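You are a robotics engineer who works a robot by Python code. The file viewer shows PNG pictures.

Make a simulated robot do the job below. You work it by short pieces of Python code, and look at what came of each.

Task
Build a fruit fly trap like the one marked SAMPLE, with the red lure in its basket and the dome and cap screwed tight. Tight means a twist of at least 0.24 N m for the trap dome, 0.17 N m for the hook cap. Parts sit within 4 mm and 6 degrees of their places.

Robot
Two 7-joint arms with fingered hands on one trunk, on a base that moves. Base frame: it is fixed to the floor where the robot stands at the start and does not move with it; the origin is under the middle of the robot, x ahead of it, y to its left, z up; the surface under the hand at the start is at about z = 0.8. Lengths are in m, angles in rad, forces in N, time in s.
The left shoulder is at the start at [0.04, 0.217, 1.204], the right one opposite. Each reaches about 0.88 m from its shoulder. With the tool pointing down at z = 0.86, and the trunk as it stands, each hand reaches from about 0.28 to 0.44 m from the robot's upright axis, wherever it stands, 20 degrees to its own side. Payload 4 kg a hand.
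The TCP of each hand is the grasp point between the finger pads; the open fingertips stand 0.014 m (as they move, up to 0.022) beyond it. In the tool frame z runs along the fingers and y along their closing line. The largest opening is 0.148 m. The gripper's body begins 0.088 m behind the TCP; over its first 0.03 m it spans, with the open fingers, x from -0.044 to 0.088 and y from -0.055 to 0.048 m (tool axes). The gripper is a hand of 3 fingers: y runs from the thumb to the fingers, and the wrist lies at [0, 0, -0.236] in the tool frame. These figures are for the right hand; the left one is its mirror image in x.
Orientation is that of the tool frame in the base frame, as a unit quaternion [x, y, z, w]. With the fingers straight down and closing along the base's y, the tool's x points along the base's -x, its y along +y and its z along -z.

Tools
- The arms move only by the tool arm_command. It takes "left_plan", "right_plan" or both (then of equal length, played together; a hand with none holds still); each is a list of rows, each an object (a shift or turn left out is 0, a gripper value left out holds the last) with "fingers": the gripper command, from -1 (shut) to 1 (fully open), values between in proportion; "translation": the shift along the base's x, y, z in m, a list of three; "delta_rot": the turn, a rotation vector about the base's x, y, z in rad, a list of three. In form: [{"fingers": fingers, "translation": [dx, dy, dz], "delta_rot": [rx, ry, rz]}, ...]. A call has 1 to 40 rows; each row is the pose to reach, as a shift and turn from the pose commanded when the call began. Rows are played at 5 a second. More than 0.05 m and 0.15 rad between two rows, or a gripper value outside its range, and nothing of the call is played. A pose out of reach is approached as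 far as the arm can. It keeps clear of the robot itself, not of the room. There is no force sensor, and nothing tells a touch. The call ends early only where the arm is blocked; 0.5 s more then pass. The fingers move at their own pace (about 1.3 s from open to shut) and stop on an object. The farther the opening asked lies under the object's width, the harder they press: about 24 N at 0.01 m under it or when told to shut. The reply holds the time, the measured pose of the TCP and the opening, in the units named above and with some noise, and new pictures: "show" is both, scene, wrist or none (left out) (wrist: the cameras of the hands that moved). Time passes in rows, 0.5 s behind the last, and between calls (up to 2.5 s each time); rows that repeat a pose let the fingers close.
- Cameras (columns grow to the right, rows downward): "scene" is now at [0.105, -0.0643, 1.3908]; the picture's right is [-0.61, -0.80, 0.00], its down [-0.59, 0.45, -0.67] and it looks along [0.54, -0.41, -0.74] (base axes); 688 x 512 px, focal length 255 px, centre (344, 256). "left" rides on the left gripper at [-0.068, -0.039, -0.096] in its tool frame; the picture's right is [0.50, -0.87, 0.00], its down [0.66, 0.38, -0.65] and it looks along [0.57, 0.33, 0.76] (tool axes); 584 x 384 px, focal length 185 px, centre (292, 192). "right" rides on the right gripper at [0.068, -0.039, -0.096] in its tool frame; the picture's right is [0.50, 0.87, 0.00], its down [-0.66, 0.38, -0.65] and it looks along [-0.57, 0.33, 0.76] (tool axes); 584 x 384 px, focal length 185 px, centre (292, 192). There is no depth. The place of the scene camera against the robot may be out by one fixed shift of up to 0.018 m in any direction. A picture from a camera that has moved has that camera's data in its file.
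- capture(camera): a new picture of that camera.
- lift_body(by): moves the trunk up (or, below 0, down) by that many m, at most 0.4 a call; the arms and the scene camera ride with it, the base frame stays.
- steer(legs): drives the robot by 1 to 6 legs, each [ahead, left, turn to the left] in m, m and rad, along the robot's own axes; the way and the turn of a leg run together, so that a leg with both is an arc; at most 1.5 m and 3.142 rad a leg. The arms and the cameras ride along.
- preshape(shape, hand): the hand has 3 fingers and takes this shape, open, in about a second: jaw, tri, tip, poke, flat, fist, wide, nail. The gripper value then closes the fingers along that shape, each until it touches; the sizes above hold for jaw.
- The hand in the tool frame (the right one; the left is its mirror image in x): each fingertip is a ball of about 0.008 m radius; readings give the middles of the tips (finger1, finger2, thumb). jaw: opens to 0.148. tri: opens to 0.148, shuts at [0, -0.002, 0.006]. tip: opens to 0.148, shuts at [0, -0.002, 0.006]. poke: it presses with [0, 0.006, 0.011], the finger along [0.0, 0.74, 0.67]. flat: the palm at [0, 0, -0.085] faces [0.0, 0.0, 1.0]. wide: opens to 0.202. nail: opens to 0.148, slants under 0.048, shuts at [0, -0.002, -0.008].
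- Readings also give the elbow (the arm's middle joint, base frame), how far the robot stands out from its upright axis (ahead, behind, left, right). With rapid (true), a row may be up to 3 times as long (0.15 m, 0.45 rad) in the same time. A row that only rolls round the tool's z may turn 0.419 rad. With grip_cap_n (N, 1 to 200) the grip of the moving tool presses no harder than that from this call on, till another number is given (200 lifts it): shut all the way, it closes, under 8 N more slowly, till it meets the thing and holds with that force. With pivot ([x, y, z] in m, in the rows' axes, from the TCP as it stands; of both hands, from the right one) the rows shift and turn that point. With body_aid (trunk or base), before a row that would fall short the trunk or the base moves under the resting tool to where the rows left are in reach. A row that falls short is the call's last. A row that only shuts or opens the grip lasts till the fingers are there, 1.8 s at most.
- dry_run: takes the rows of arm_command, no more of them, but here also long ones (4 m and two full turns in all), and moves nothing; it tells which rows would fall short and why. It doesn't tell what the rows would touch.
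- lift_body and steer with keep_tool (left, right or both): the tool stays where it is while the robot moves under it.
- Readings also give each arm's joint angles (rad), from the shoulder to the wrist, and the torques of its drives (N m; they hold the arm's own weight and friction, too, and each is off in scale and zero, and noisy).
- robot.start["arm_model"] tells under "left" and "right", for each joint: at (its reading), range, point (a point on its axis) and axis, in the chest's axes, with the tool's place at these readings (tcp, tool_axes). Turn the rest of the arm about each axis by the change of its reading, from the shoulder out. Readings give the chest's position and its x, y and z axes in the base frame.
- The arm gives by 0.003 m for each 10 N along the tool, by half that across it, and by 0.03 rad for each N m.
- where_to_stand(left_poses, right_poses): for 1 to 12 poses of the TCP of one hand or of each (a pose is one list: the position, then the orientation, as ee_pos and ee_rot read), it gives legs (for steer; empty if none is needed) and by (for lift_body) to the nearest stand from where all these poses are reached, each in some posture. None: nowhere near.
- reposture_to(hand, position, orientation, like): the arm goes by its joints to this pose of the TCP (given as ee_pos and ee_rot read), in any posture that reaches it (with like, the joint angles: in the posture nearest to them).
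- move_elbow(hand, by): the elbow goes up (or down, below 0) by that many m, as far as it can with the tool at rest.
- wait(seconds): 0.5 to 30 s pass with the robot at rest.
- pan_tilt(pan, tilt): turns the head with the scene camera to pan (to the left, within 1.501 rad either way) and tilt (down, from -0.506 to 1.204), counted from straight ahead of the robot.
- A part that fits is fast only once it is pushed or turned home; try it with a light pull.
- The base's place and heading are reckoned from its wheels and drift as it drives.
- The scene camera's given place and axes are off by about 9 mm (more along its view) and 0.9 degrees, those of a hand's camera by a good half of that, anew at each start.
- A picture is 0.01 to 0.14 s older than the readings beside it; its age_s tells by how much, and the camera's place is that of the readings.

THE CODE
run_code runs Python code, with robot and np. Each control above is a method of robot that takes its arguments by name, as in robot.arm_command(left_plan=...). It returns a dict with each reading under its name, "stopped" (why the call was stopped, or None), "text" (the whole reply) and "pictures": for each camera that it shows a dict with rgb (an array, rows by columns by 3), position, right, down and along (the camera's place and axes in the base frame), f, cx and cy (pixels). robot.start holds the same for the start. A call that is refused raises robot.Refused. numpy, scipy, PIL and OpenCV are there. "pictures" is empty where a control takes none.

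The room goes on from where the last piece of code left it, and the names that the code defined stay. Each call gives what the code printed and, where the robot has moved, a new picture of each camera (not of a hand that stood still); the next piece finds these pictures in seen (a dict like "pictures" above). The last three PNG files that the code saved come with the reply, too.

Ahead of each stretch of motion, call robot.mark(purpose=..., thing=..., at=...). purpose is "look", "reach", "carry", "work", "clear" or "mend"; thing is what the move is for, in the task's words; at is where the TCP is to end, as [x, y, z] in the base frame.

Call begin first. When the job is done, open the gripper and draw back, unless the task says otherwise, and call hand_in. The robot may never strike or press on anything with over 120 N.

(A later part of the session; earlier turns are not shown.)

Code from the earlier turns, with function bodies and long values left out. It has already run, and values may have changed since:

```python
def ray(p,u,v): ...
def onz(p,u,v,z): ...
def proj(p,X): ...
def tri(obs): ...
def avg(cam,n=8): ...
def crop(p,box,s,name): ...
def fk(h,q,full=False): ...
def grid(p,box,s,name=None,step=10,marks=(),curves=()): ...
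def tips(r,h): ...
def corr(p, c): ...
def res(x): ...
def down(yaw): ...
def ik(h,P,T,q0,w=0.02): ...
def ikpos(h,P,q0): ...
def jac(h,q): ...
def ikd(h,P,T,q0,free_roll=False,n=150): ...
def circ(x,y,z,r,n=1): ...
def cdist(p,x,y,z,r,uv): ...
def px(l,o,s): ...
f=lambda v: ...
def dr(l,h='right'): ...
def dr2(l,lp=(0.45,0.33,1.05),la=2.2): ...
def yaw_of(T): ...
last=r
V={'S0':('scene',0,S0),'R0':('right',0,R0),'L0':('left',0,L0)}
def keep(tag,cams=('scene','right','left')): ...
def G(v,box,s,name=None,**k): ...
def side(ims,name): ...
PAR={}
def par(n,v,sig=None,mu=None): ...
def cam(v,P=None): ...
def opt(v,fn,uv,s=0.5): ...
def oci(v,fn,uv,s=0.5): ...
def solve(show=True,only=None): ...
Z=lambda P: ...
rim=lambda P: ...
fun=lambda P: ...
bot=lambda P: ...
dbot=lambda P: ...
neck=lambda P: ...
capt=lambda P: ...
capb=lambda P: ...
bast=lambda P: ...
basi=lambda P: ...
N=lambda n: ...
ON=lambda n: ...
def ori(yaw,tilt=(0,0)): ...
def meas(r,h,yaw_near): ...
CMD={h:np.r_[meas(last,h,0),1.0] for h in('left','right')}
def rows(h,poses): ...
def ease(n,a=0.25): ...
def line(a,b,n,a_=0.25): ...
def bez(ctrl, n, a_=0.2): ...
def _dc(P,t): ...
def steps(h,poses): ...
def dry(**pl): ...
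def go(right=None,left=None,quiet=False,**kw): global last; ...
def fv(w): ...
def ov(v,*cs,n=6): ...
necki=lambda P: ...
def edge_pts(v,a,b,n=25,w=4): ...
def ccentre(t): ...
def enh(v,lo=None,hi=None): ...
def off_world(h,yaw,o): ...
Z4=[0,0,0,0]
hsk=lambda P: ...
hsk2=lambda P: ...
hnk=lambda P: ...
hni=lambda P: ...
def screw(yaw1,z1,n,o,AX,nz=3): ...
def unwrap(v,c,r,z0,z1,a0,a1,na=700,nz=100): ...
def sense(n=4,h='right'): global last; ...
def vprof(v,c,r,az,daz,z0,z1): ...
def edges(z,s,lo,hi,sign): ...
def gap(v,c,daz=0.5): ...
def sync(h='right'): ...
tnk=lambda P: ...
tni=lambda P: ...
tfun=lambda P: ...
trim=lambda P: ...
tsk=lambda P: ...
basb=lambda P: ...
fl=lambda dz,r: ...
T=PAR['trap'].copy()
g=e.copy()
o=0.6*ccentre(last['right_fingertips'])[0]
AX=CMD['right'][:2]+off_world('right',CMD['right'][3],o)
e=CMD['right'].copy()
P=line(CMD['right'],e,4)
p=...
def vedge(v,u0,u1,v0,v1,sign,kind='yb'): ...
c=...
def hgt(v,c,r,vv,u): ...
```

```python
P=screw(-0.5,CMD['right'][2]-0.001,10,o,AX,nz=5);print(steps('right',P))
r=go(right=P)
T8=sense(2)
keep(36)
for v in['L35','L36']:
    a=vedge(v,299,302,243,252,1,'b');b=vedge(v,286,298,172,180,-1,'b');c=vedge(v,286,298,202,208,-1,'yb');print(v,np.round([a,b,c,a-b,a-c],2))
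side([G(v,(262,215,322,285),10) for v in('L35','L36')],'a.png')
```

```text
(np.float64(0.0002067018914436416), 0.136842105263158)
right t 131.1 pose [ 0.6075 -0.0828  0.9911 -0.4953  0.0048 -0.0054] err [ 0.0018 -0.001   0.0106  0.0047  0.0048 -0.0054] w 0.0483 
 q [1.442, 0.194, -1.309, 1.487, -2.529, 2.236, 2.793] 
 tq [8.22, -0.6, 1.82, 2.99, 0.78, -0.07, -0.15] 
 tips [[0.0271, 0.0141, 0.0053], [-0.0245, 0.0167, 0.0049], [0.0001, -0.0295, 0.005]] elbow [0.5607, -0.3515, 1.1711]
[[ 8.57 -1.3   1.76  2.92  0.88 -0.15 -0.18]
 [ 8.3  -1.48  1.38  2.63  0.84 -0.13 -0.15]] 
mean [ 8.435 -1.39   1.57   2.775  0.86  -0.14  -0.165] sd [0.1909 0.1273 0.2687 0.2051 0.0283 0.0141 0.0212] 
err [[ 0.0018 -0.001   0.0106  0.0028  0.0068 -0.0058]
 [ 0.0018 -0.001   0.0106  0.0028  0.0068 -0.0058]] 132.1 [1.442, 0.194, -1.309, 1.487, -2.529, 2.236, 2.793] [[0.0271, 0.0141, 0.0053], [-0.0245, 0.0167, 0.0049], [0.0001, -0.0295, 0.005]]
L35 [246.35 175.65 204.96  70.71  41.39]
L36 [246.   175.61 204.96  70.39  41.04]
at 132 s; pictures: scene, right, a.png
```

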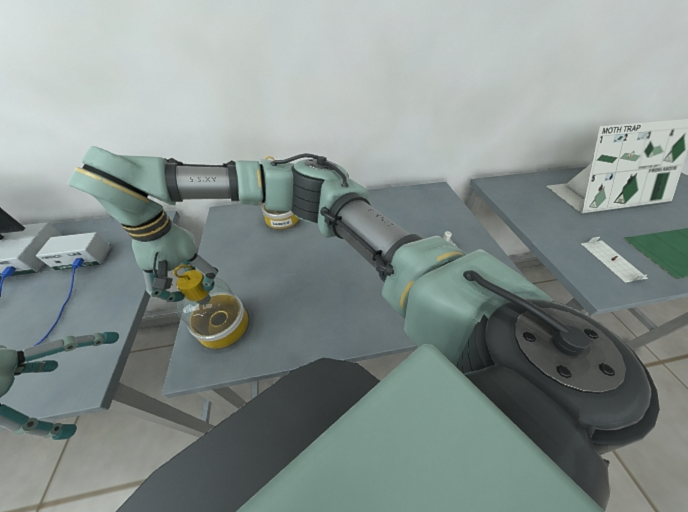

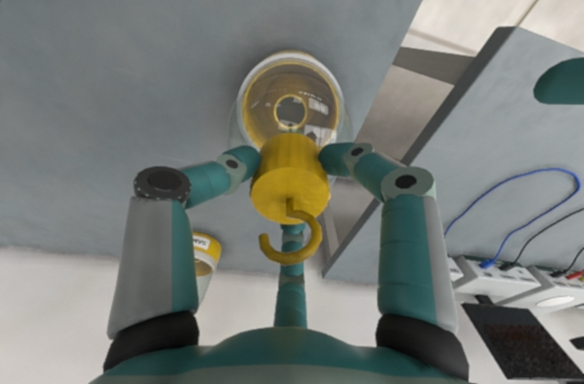

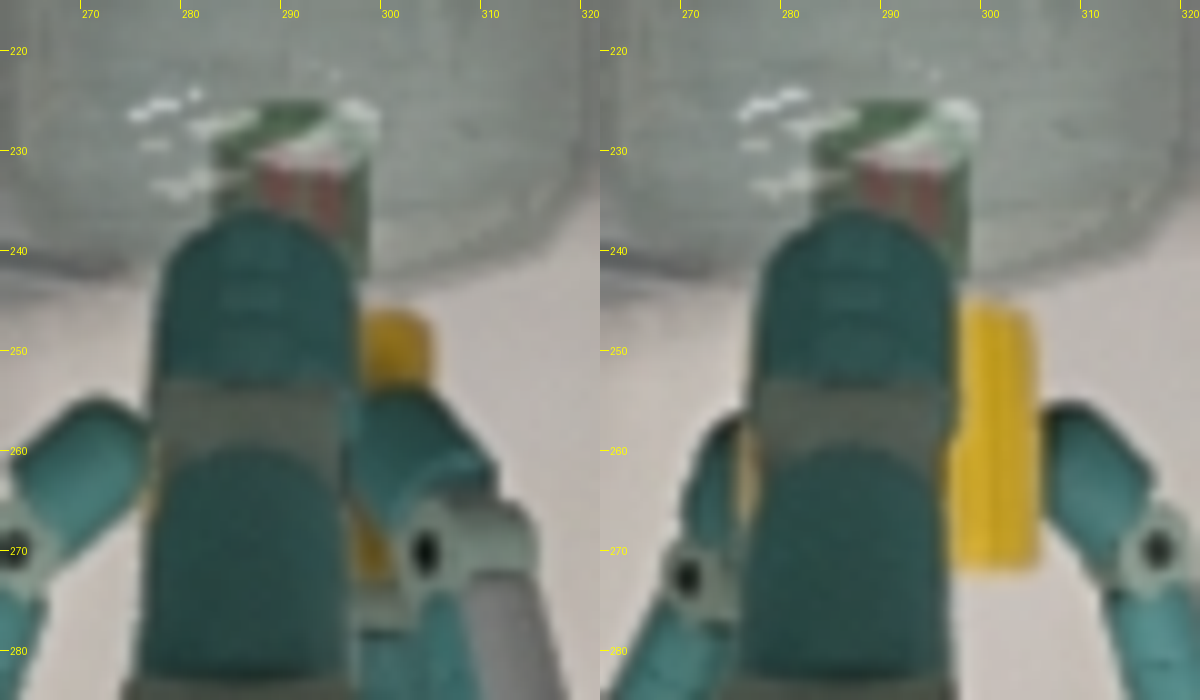

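```python
c=CMD['right'].copy();e=c.copy();e[2]=0.991;e[:2]+=[0.0006,0.0]
P=line(c,e,3)
p=e.copy();p[6]=fv(0.068);P+=[p]
for y in np.r_[-0.35,np.arange(0.0,4.01,0.4),4.15]:
    q=p.copy();q[3]=y;P.append(q)
r=go(right=P)
keep(37)
G('R37',(235,45,350,265),5,'a.png',curves=ov('R37',(*T,1.000,0.0249),(*T,0.958,0.0249),tfun,trim))
```

```text
right t 136.7 pose [ 0.6062 -0.0801  0.9915  4.1521 -0.0025 -0.0037] err [-0.0001  0.0017  0.0005  0.0021 -0.0025 -0.0037] w 0.0684 
 q [1.78, 0.19, -1.831, 1.491, -1.847, 1.646, -1.552] 
 tq [16.08, 1.3, 5.88, 1.14, -0.01, -0.16, -0.21] 
 tips [[0.0364, 0.0207, 0.0045], [-0.0362, 0.0205, 0.006], [0.0004, -0.0413, 0.0055]] elbow [0.5555, -0.3552, 1.2804]
at 137 s; pictures: scene, right, a.png
```

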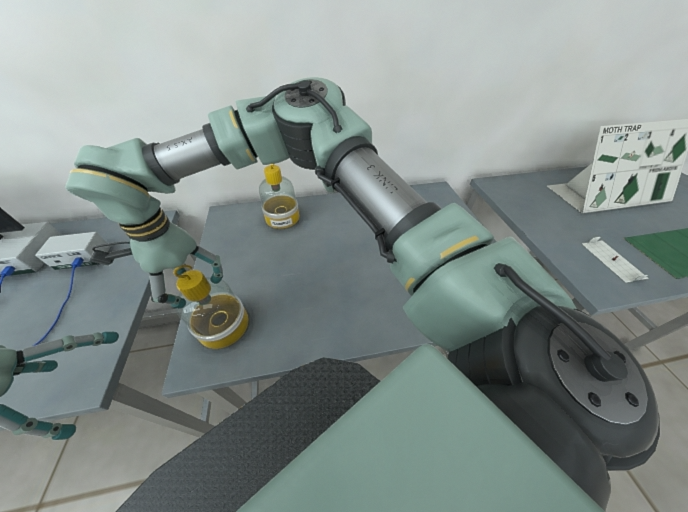

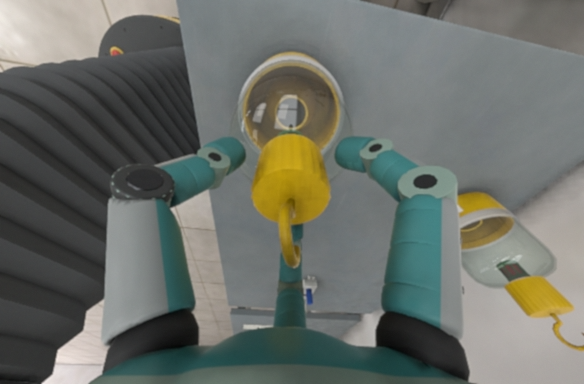

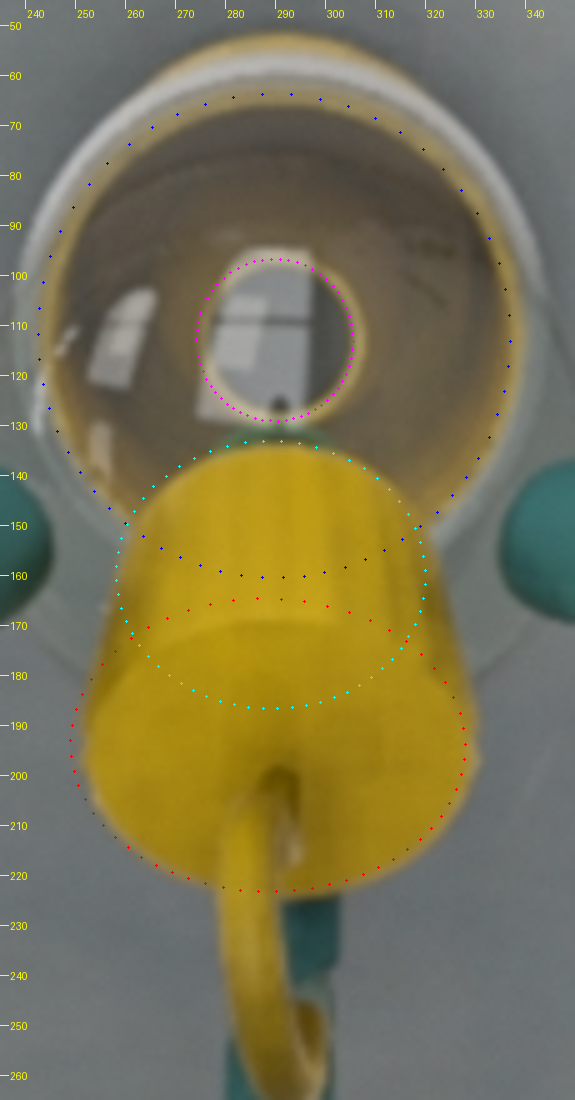

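```python
c=CMD['right'].copy();e=c.copy();e[:3]+=[0.0008,0.0,0.002]
g=e.copy();g[6]=-1
r=go(right=[e,g,g],quiet=True)
print(ccentre(last['right_fingertips']),ccentre(tips(last,'right')),last['right_gripper_width'],last['right_ee_pos'],last['right_joint torques'])
keep(38)
o=0.6*ccentre(last['right_fingertips'])[0];AX=CMD['right'][:2]+off_world('right',CMD['right'][3],o)
z0=CMD['right'][2];P=[]
for i,s in enumerate(ease(20,0.12)):
    p=CMD['right'].copy();p[3]=4.15-2.6*s;p[:2]=AX-off_world('right',p[3],o);p[2]=z0-0.0135*min(1,(i+1)/4);P.append(p)
print(steps('right',P))
r=go(right=P)
T9=sense(3)
keep(39)
for v in['L38','L39']:
    a=vedge(v,299,302,243,252,1,'b');b=vedge(v,286,298,172,180,-1,'b');c=vedge(v,286,298,202,208,-1,'yb');print(v,np.round([a,b,c,a-b,a-c],2))
side([G(v,(262,215,322,285),10) for v in('L38','L39')],'a.png')
side([G(v,(235,110,345,275),5) for v in('R38','R39')],'b.png')
```

```text
(array([-0.0006, -0.0009]), np.float64(0.029155517946753397)) (array([ 0.6051, -0.0812]), np.float64(0.02915526989429384)) 0.0476 [0.6062, -0.0812, 0.993] [16.26, 1.37, 5.96, 0.8, -0.13, -0.15, -0.2]
(np.float64(0.003376258211248065), 0.13928571428571485)
right t 143.1 pose [ 0.6068 -0.0812  0.9898  1.5538 -0.     -0.0057] err [ 0.001   0.0009  0.0103  0.0038 -0.     -0.0057] w 0.0491 
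 q [1.602, 0.209, -1.574, 1.48, -2.168, 1.916, 0.937] 
 tq [8.59, -0.75, 2.54, 1.99, -0.1, -0.6, -0.13] 
 tips [[0.0269, 0.0143, 0.0035], [-0.0255, 0.016, 0.0045], [0.0002, -0.0306, 0.0043]] elbow [0.5645, -0.3559, 1.2257]
[[ 8.9  -0.15  1.92  2.37 -0.01 -0.76 -0.2 ]
 [ 8.78 -0.56  1.57  2.15 -0.08 -0.81 -0.18]
 [ 8.89 -0.31  1.89  2.21  0.   -0.75 -0.17]] 
mean [ 8.8567 -0.34    1.7933  2.2433 -0.03   -0.7733 -0.1833] sd [0.0666 0.2066 0.194  0.1137 0.0436 0.0321 0.0153] 
err [[ 0.001   0.0009  0.0103  0.0038 -0.     -0.0057]
 [ 0.001   0.0009  0.0103  0.0038 -0.     -0.0057]
 [ 0.001   0.0009  0.0103  0.0038 -0.     -0.0057]] 144.6 [1.602, 0.209, -1.574, 1.48, -2.168, 1.916, 0.939] [[0.0269, 0.0143, 0.0035], [-0.0255, 0.016, 0.0045], [0.0002, -0.0306, 0.0043]]
L38 [246.41 175.71 205.04  70.69  41.37]
L39 [245.31 175.31 204.88  70.    40.44]
at 145 s; pictures: scene, right, a.png, b.png
```

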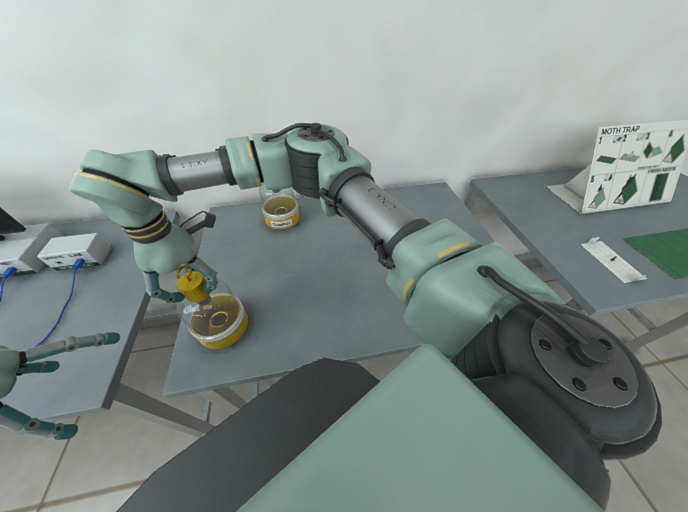

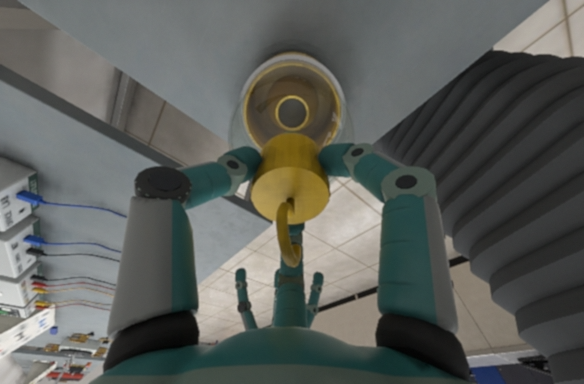

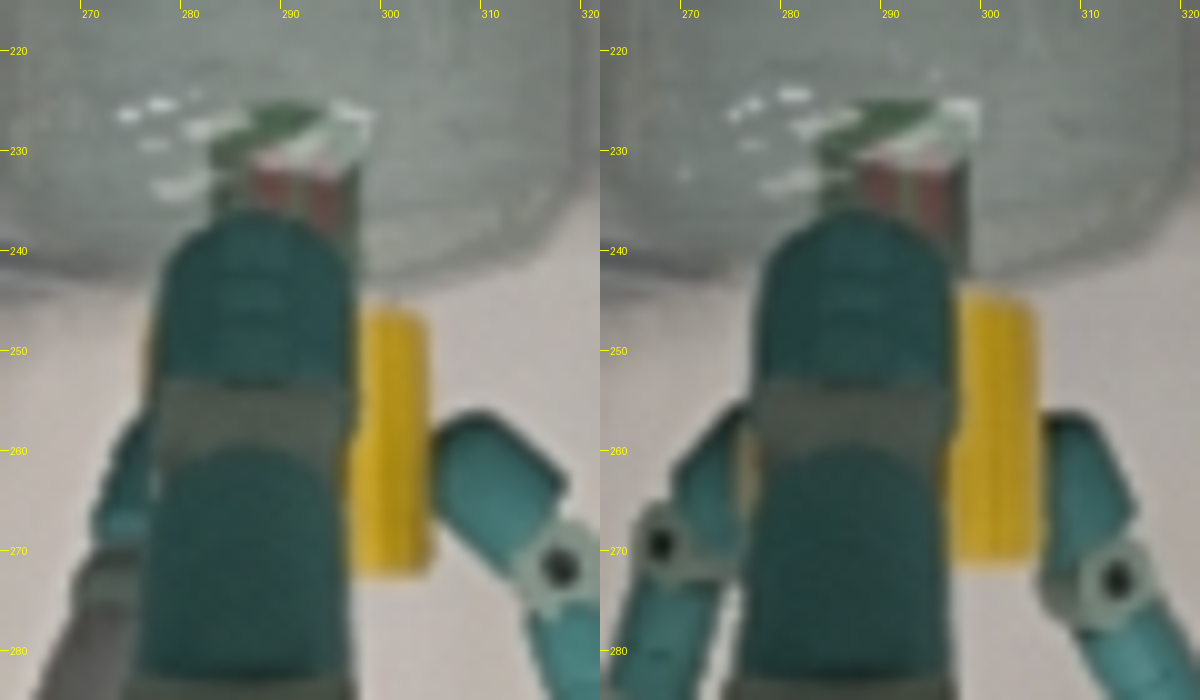

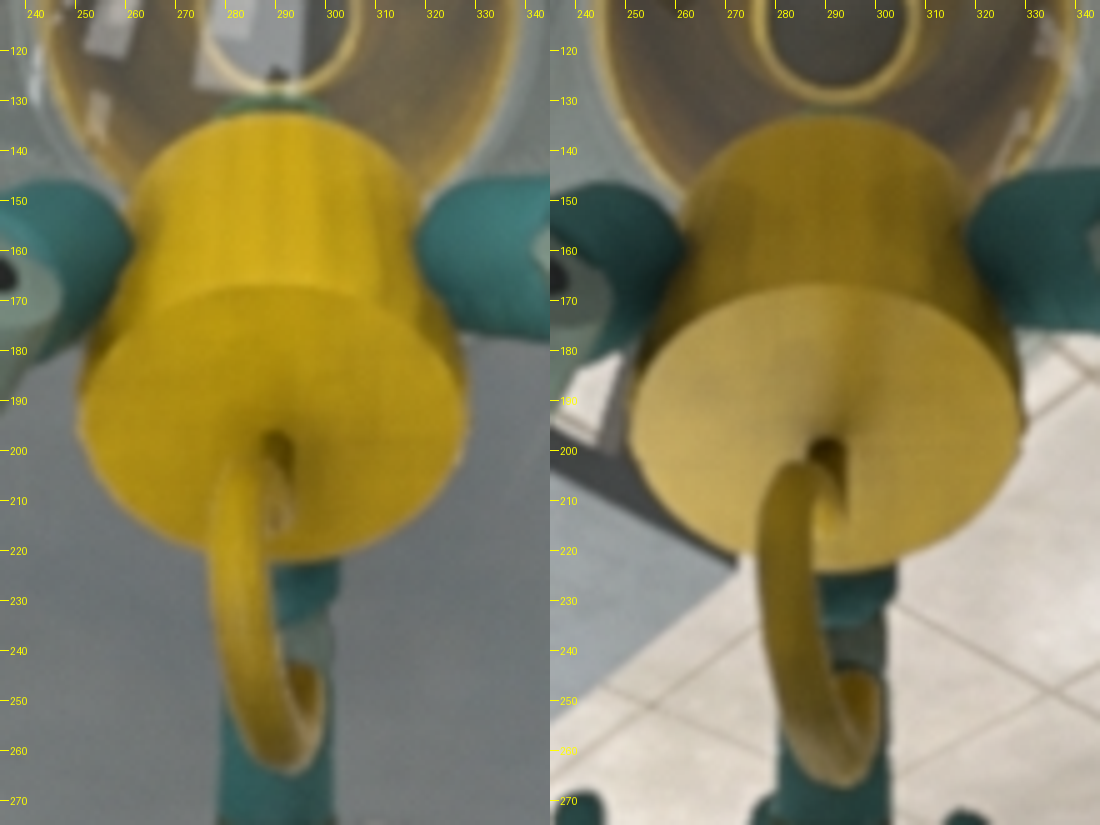

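```python
P=screw(-0.45,CMD['right'][2]-0.001,15,o,AX,nz=5);print(steps('right',P))
r=go(right=P)
T10=sense(3)
keep(40)
for v in['L39','L40']:
    a=vedge(v,299,302,242,252,1,'b');b=vedge(v,286,298,172,180,-1,'b');c=vedge(v,286,298,202,208,-1,'yb');t=vedge(v,298,301,268,280,-1,'b');print(v,np.round([a,b,c,a-b,a-c,t-c],2))
side([G(v,(262,215,322,285),10) for v in('L39','L40')],'a.png')
side([G(v,(235,110,345,275),5) for v in('R39','R40')],'b.png')
```

```text
(np.float64(0.0002207403649421482), 0.14117647058823568)
right t 147.9 pose [ 0.6072 -0.0793  0.9871 -0.4356  0.0054 -0.0033] err [ 0.0009  0.0018  0.0086  0.0144  0.0054 -0.0033] w 0.0496 
 q [1.436, 0.188, -1.307, 1.48, -2.534, 2.239, 2.73] 
 tq [10.14, 1.52, 1.96, 1.9, -0.17, 0.33, 0.0] 
 tips [[0.0296, 0.0107, 0.0038], [-0.0218, 0.0187, 0.0046], [0.0002, -0.0306, 0.0043]] elbow [0.5616, -0.3535, 1.1681]
[[ 9.8   2.18  1.84  2.13 -0.12  0.21  0.  ]
 [10.34  1.98  2.79  2.14 -0.14  0.13 -0.03]
 [10.24  1.79  2.37  1.99 -0.17  0.1  -0.02]] 
mean [10.1267  1.9833  2.3333  2.0867 -0.1433  0.1467 -0.0167] sd [0.2873 0.195  0.4761 0.0839 0.0252 0.0569 0.0153] 
err [[ 0.0009  0.0018  0.0086  0.0105  0.0059 -0.0013]
 [ 0.0008  0.0018  0.0086  0.0105  0.0059 -0.0013]
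 [ 0.0007  0.0018  0.0086  0.0105  0.0059 -0.0013]] 149.5 [1.435, 0.19, -1.306, 1.48, -2.534, 2.239, 2.733] [[0.0296, 0.0107, 0.0038], [-0.0226, 0.018, 0.0042], [0.0002, -0.0306, 0.0043]]
L39 [245.31 175.31 204.88  70.    40.44  66.42]
L40 [244.85 174.8  204.73  70.06  40.12  66.07]
at 150 s; pictures: scene, right, a.png, b.png
```

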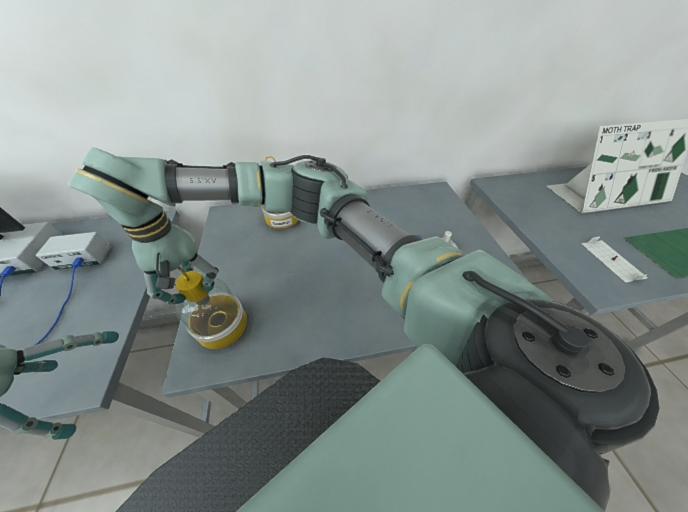

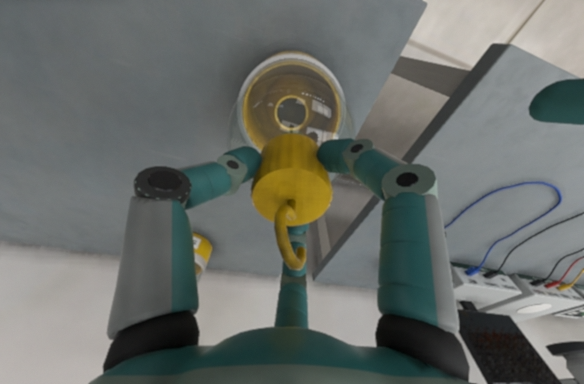

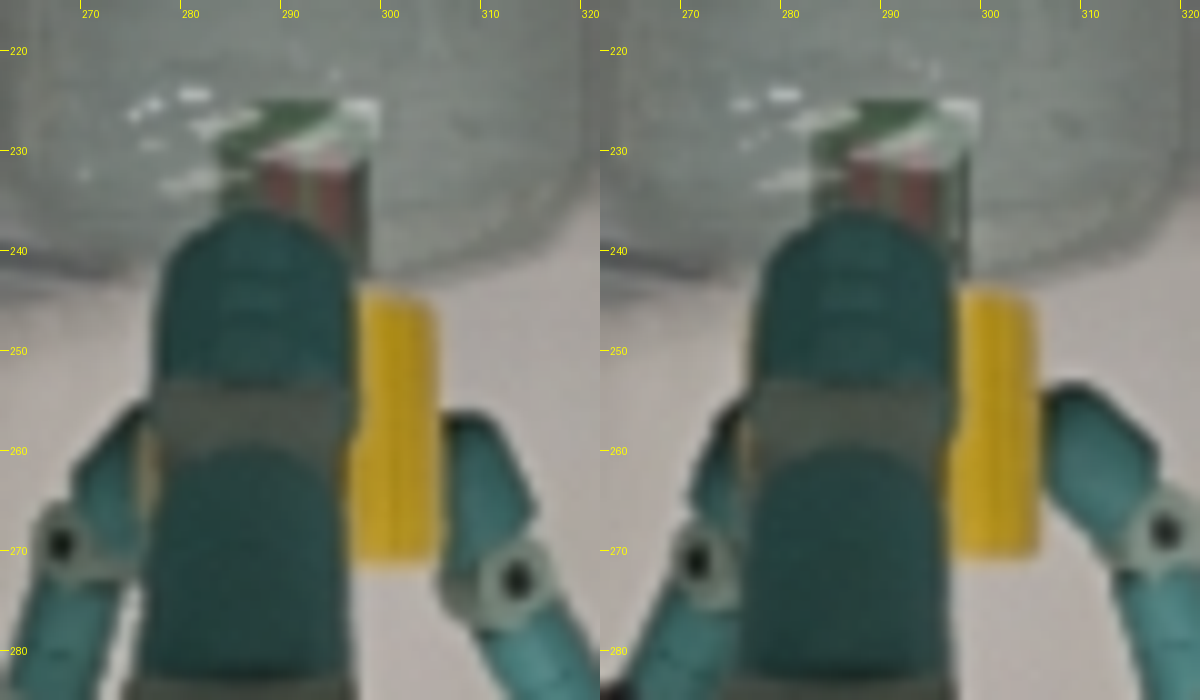

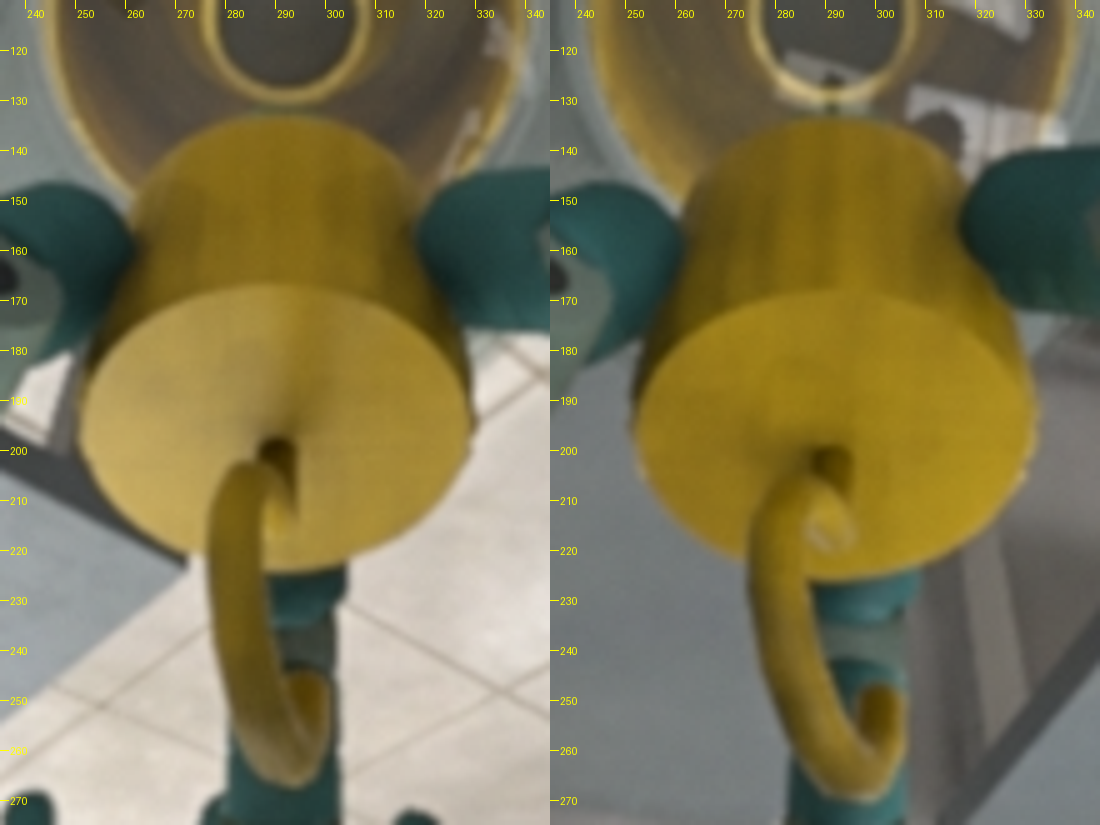

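```python
c=CMD['right'].copy();e=c.copy();e[2]-=0.010
P=line(c,e,3)
for y in(-0.52,-0.62,-0.71,-0.76):
    p=e.copy();p[3]=y;P.append(p)
d=robot.dry_run(right_plan=rows('right',P));print(d['text'])
if 'every row is in reach' in d['text']:
    r=go(right=P)
    T11=sense(3)
    keep(41)
    side([G(v,(262,215,322,285),10) for v in('L40','L41')],'a.png')
    side([G(v,(235,110,345,275),5) for v in('R40','R41')],'b.png')
```

```text
every row is in reach
right fingertips at the last pose, as now bent (base frame): [[0.593, -0.052, 0.965], [0.636, -0.083, 0.965], [0.586, -0.102, 0.965]]
right t 151.3 pose [ 0.6061 -0.0789  0.9851 -0.7428  0.0075 -0.0029] err [-0.0002  0.0022  0.0166  0.0172  0.0075 -0.0029] w 0.05 
 q [1.403, 0.18, -1.265, 1.473, -2.606, 2.29, 2.991] 
 tq [3.56, -0.35, -0.78, 2.16, -0.39, -0.54, 0.18] 
 tips [[0.032, 0.008, 0.0043], [-0.0176, 0.0214, 0.0032], [-0.0001, -0.029, 0.0034]] elbow [0.5565, -0.3506, 1.1571]
[[ 3.6  -0.5  -1.46  1.61 -0.27 -0.69  0.11]
 [ 4.15 -0.36 -1.78  1.65 -0.35 -0.69  0.14]
 [ 3.88 -0.57 -1.44  2.12 -0.25 -0.71  0.13]] 
mean [ 3.8767 -0.4767 -1.56    1.7933 -0.29   -0.6967  0.1267] sd [0.275  0.1069 0.1908 0.2836 0.0529 0.0115 0.0153] 
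err [[-0.0003  0.0023  0.0166  0.0172  0.0049 -0.004 ]
 [-0.0003  0.0023  0.0166  0.0172  0.0049 -0.004 ]
 [-0.0003  0.0023  0.0166  0.0172  0.0049 -0.004 ]] 152.8 [1.403, 0.18, -1.265, 1.473, -2.606, 2.29, 2.991] [[0.032, 0.008, 0.0043], [-0.0176, 0.0214, 0.0032], [-0.0001, -0.029, 0.0034]]
at 153 s; pictures: scene, right, a.png, b.png
```

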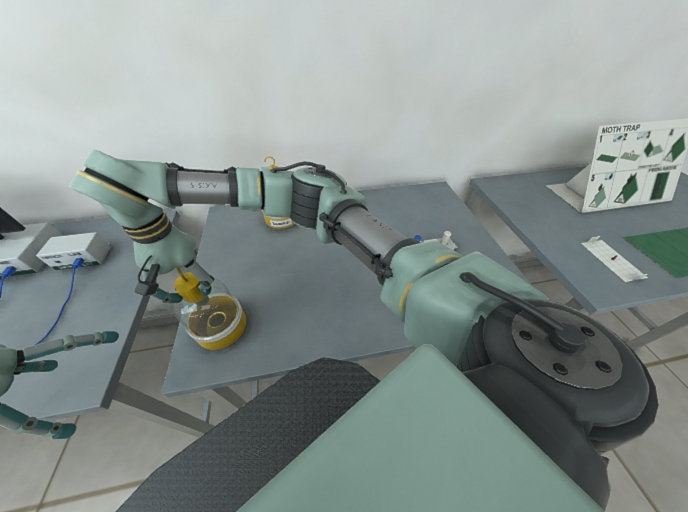

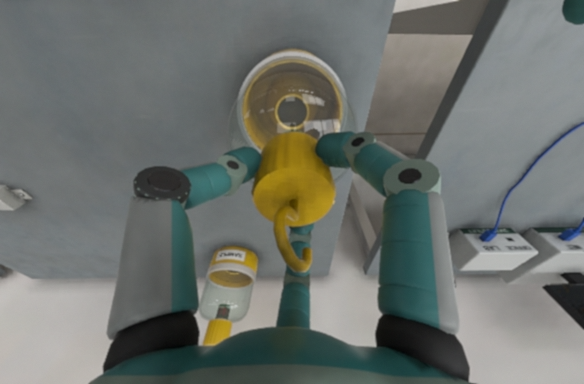

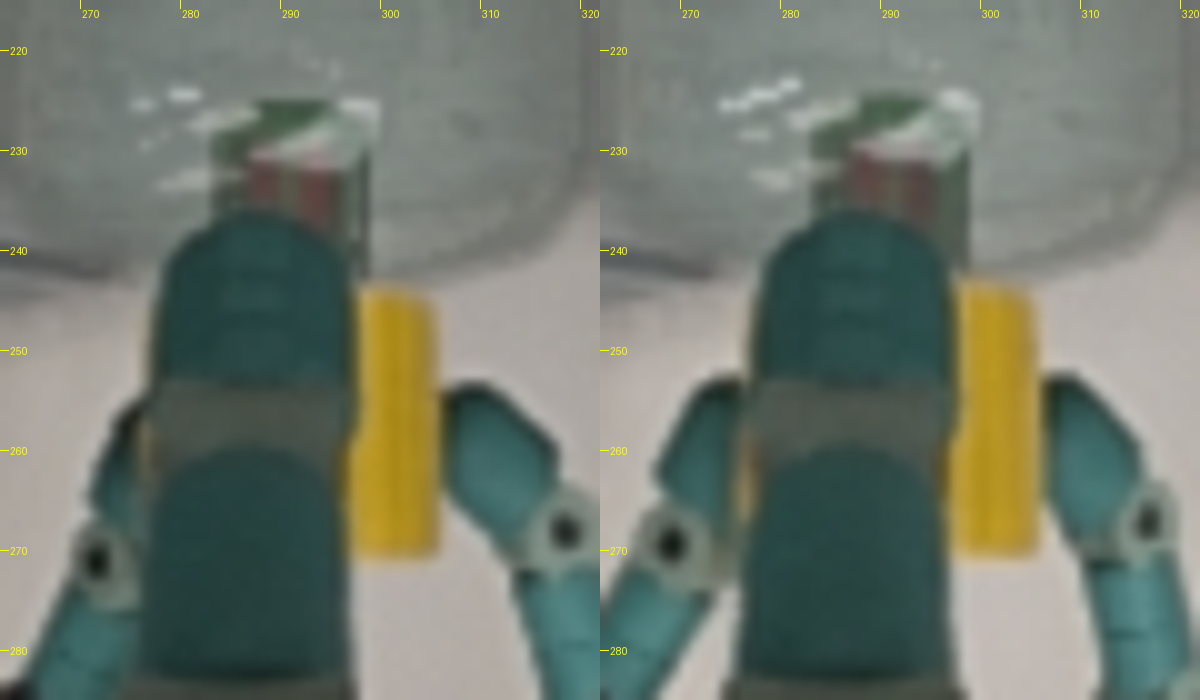

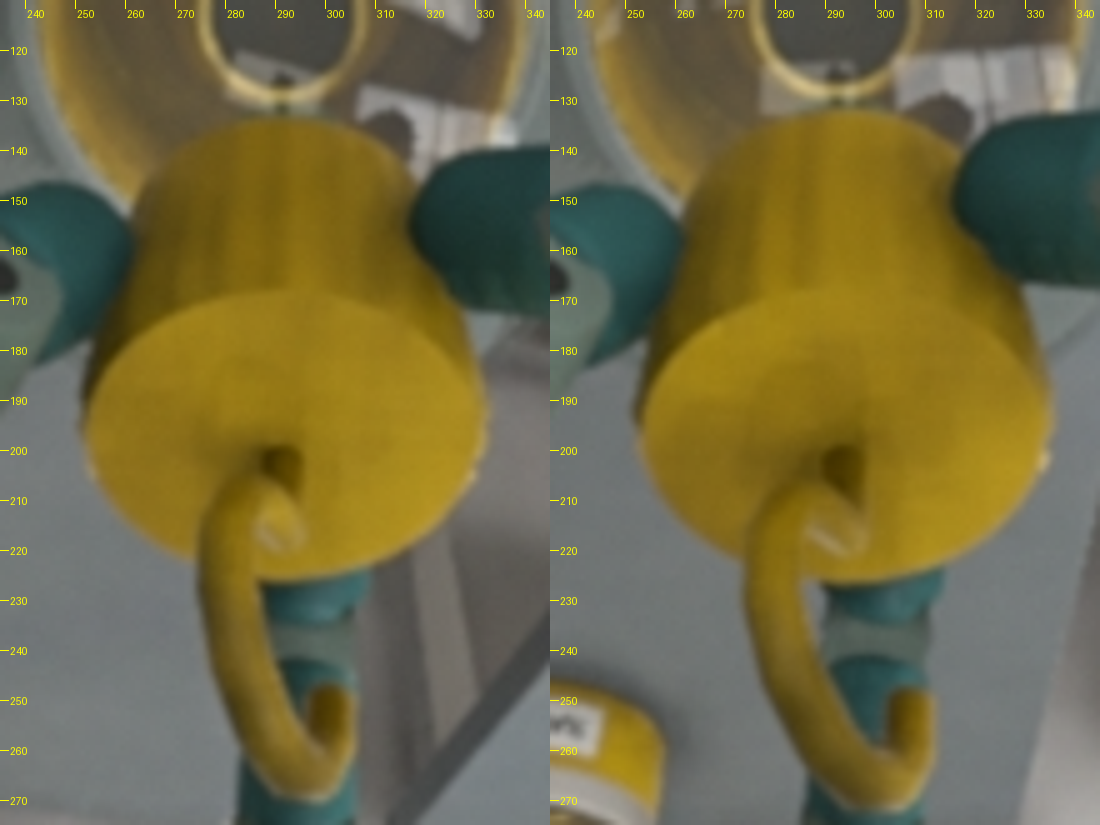

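```python
robot.mark(purpose="work",thing="hook cap",at=[0.606,-0.08,0.996])
c=CMD['right'].copy();a=c.copy();a[2]=0.987;a[3]=-0.70;a[1]+=0.001
u=a.copy();u[2]=0.9955
r=go(right=line(c,a,4)+line(a,u,3))
keep(42)
for v in['L40','L42']:
    a_=vedge(v,299,302,242,254,1,'b');b=vedge(v,286,298,172,184,-1,'b');c_=vedge(v,286,298,202,211,-1,'yb');bb=vedge(v,286,298,148,162,1,'yb');print(v,np.round([a_,b,c_,bb,a_-c_,b-bb],2))
side([G(v,(250,140,335,300),6) for v in('L40','L42')],'a.png')
```

```text
right t 154.8 pose [ 0.6074 -0.079   0.9958 -0.7004  0.      0.    ] err [ 0.0011  0.0011  0.0003 -0.0004  0.      0.    ] w 0.0482 
 q [1.435, 0.182, -1.274, 1.482, -2.581, 2.304, 2.955] 
 tq [17.11, 1.07, 6.45, 2.51, 0.0, -0.08, -0.26] 
 tips [[0.0297, 0.0103, 0.0044], [-0.0207, 0.019, 0.0038], [-0.0003, -0.0295, 0.005]] elbow [0.561, -0.3503, 1.1673]
L40 [244.85 174.8  204.73 152.85  40.12  21.94]
L42 [249.81 179.07 208.63 156.86  41.18  22.2 ]
at 155 s; pictures: scene, right, a.png
```

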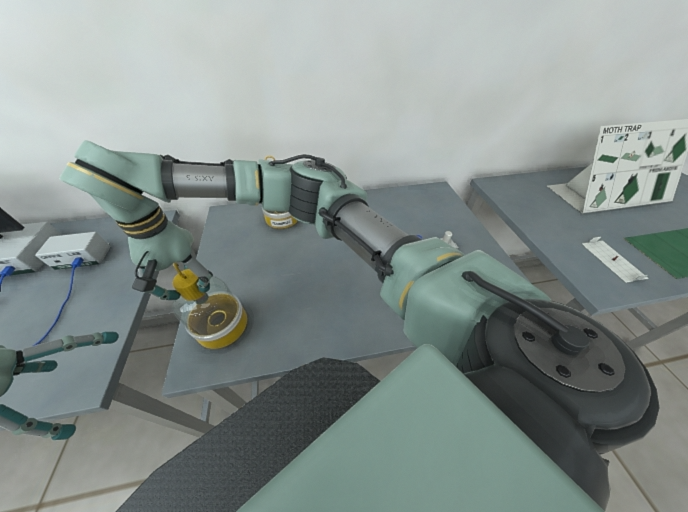

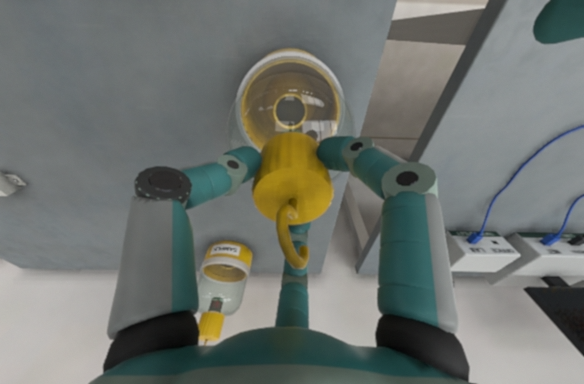

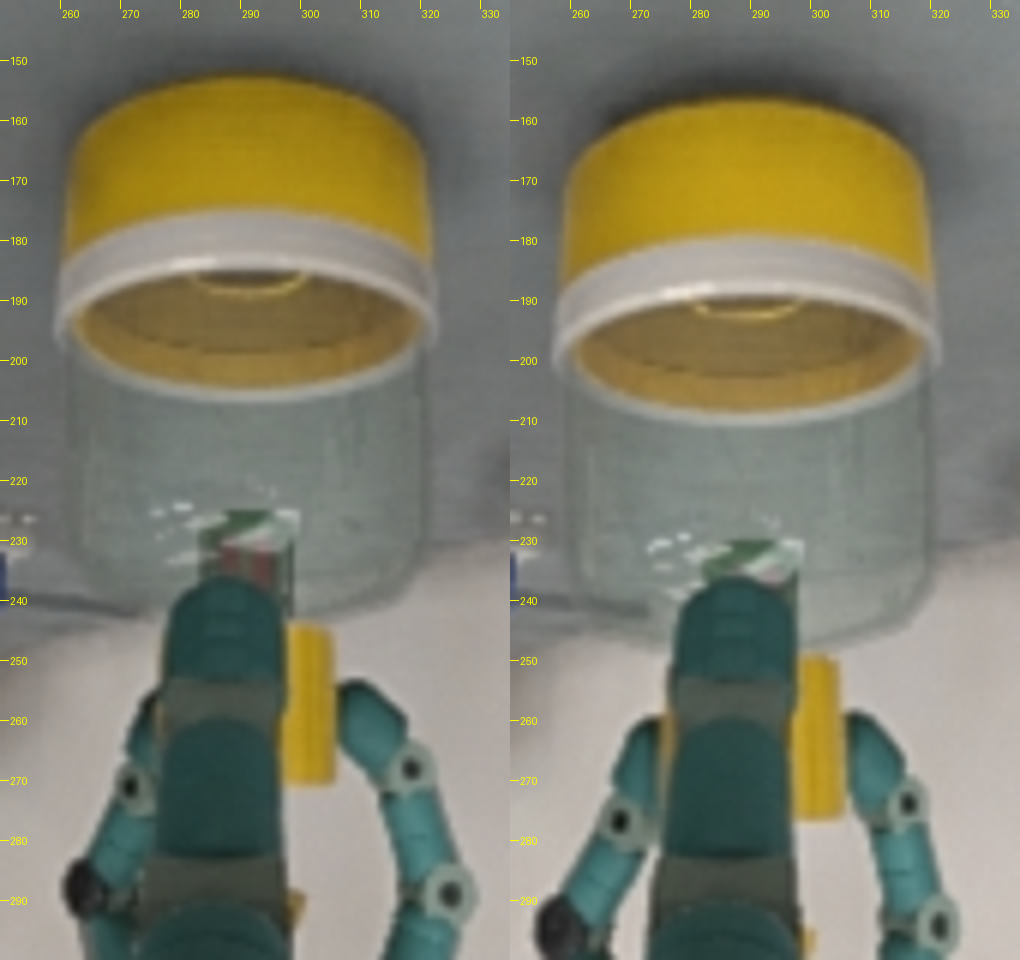

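```python
robot.mark(purpose="carry",thing="fruit fly trap",at=[0.607,-0.079,0.987])
c=CMD['right'].copy();a=c.copy();a[2]=0.9865
r=go(right=line(c,a,4),quiet=True);print(last['right_ee_pos'],last['right_joint torques'])
robot.mark(purpose="clear",thing="fruit fly trap",at=[0.54,-0.30,1.10])
g=a.copy();g[6]=fv(0.085);u=g.copy();u[2]=1.06;u[6]=fv(0.12)
e=np.r_[0.54,-0.30,1.10,-0.2,0,0,1.0]
P=[g,g]+line(g,u,4,0.3)[:-1]+[u]+bez([u,np.r_[u[:2],1.12,Z4],np.r_[0.57,-0.2,1.11,Z4],e],9)
print(np.array(P)[:,:3],steps('right',P))
r=go(right=P)
keep(43)
side([G('S43',(160,240,260,360),8),G('S43',(245,145,310,235),10)],'a.png')
G('L43',(250,140,385,305),7,'b.png')
G('S43',(385,215,475,270),12,'c.png',marks=[proj(cam('S43'),PAR[k]) for k in('blue','white','tab')])
print(proj(cam('S43'),PAR['shook']))
```

```text
[0.6069, -0.0799, 0.9881] [13.66, -0.78, 5.49, 2.44, -0.04, -0.56, -0.24]
[[ 0.6063 -0.0801  0.9865]
 [ 0.6063 -0.0801  0.9865]
 [ 0.6063 -0.0801  1.0012]
 [ 0.6063 -0.0801  1.0232]
 [ 0.6063 -0.0801  1.0453]
 [ 0.6063 -0.0801  1.06  ]
 [ 0.6053 -0.0836  1.076 ]
 [ 0.5985 -0.106   1.0958]
 [ 0.5898 -0.1348  1.104 ]
 [ 0.5808 -0.1646  1.1071]
 [ 0.5717 -0.1946  1.1075]
 [ 0.5627 -0.2245  1.1063]
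 [ 0.5537 -0.2544  1.1042]
 [ 0.5447 -0.2842  1.1016]
 [ 0.54   -0.3     1.1   ]] (np.float64(0.03129591875984973), 0.06206896551724153)
right t 161.3 pose [ 0.5411 -0.3006  1.0998 -0.2023  0.      0.    ] err [ 0.0011 -0.0006 -0.0002 -0.0023  0.      0.    ] w 0.1463 
 q [1.621, 0.771, -1.18, 2.126, -2.262, 2.459, 2.498] 
 tq [11.98, 0.08, 5.31, 1.28, -0.14, -0.16, -0.18] 
 tips [[0.0708, 0.0403, 0.0054], [-0.0706, 0.0412, 0.0061], [0.001, -0.082, 0.0058]] elbow [0.5341, -0.5596, 1.2401]
[271.753  169.4117]
at 161 s; pictures: scene, right, a.png, b.png, c.png
```

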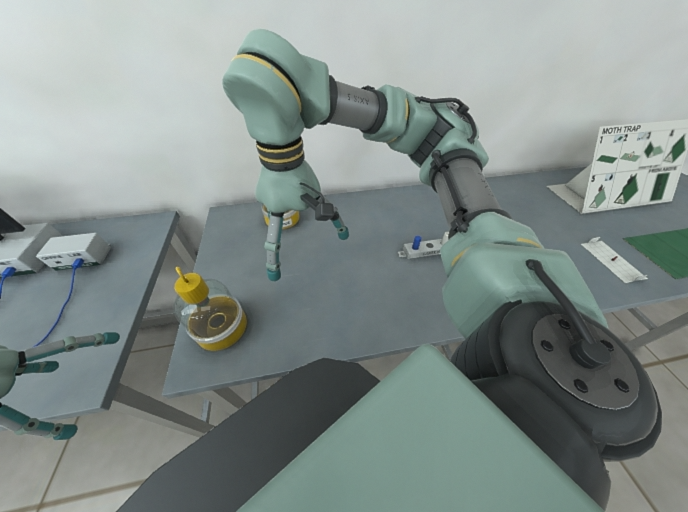

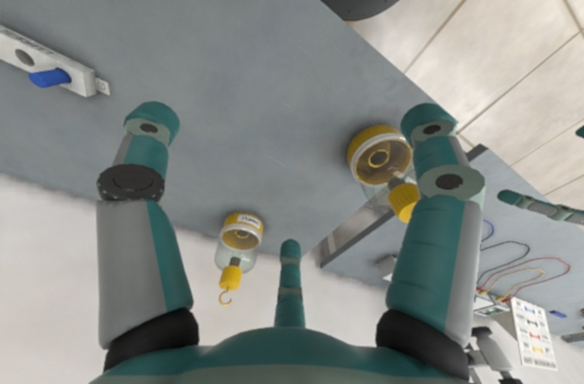

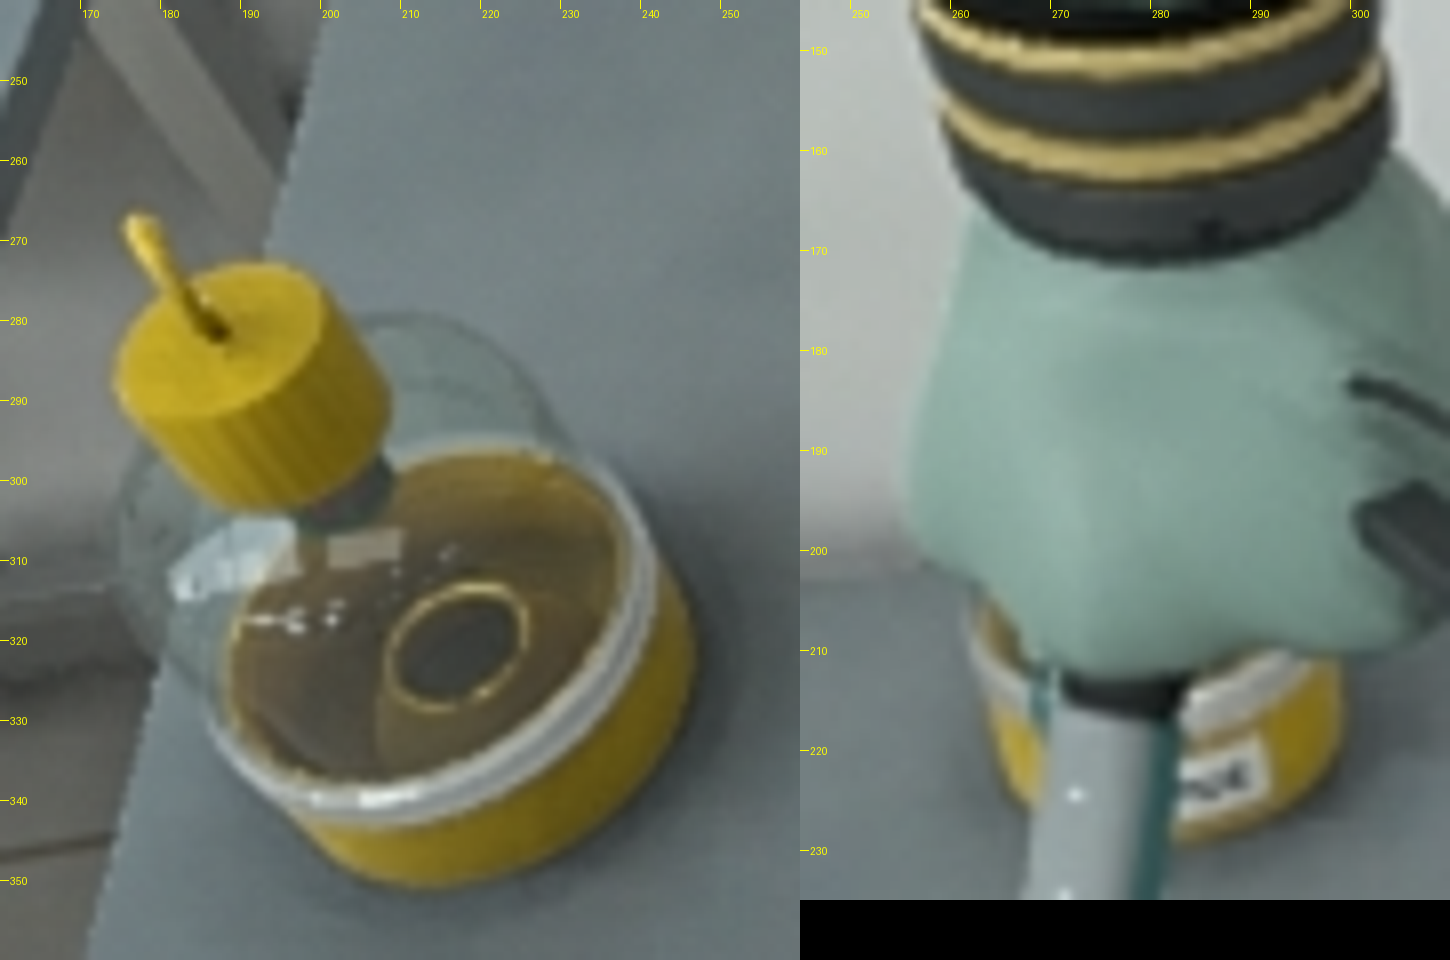

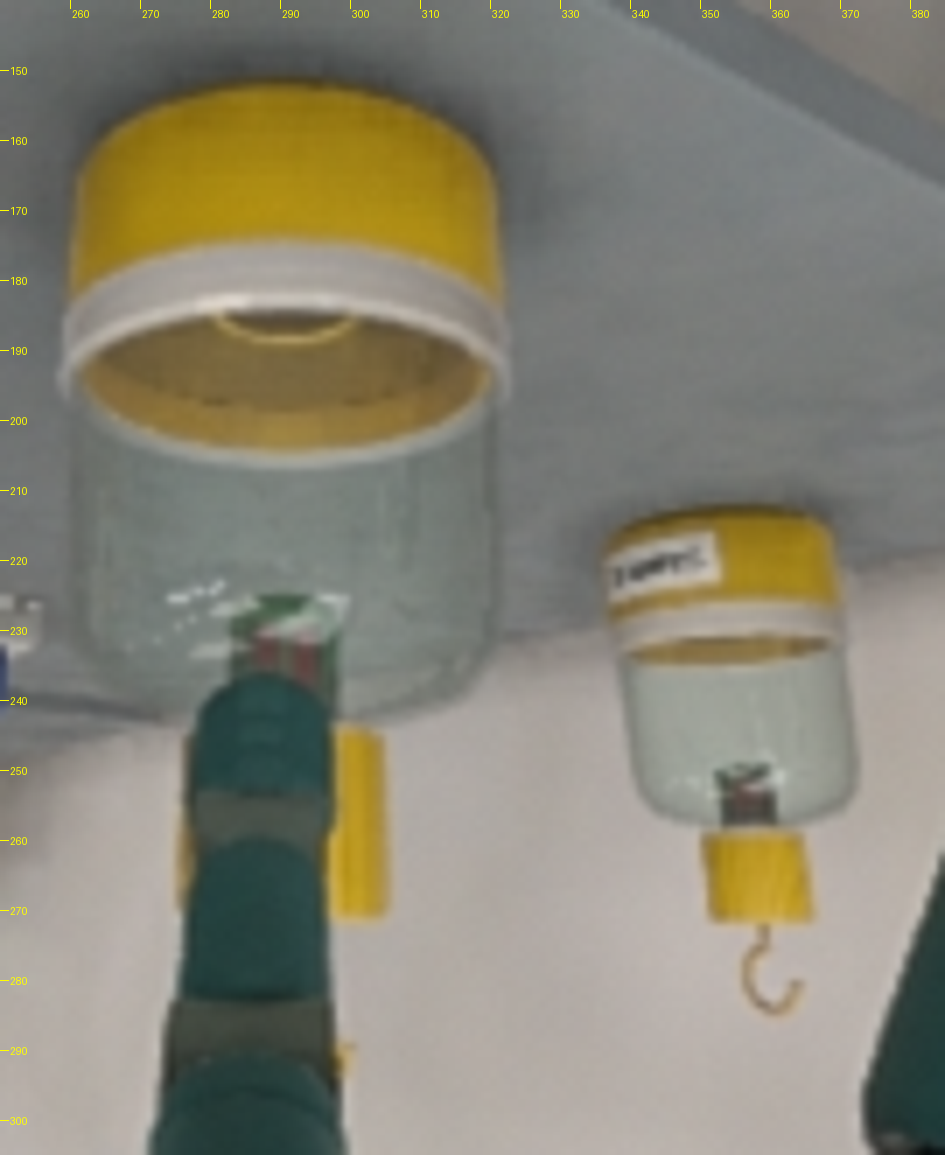

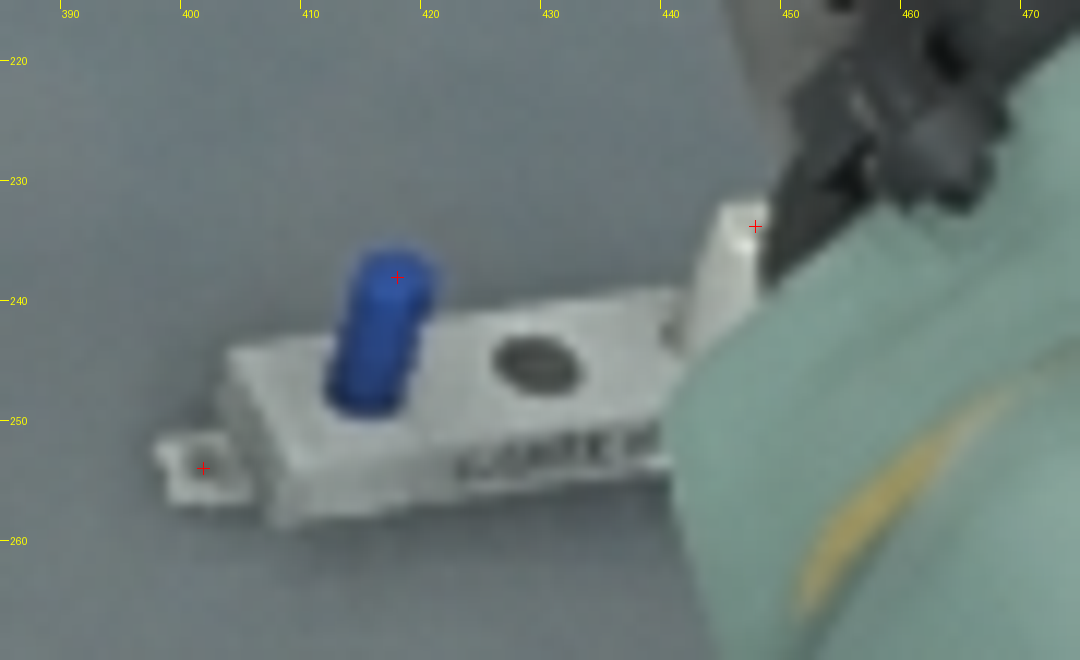

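```python
v='L43';sx=PAR['shook'][:2];Tn=np.array([0.605,-0.078])
print('mine  top',hgt(v,Tn,0,vedge(v,298,301,268,280,-1,'b'),299.5),'capbot',hgt(v,Tn,0.018,vedge(v,299,302,242,252,1,'b'),300),'skirt',hgt(v,Tn,0.0638,vedge(v,285,297,170,180,-1,'b'),291))
print('sample top',hgt(v,sx,0,vedge(v,352,356,268,275,-1,'b'),354),'capbot',hgt(v,sx,0.02,vedge(v,353,362,255,262,1,'b'),357),'skirt',hgt(v,sx,0.0638,vedge(v,354,360,222,229,-1,'b'),357))
print(last['left_ee_pos'],last['left_gripper_width'],last['right_ee_pos'],last['right_gripper_width'])
```

```text
mine  top 0.9996360727394432 capbot 0.9593250362570652 skirt 0.8496262621246161
sample top 0.9984552276216766 capbot 0.9604764009959392 skirt 0.849332162693968
[0.5125, 0.1282, 0.9476] 0.1479 [0.5411, -0.3006, 1.0998] 0.1463
at 161 s; pictures: none, as the robot has not moved
```

Request:
hand_in()

```text
Handed in.
```

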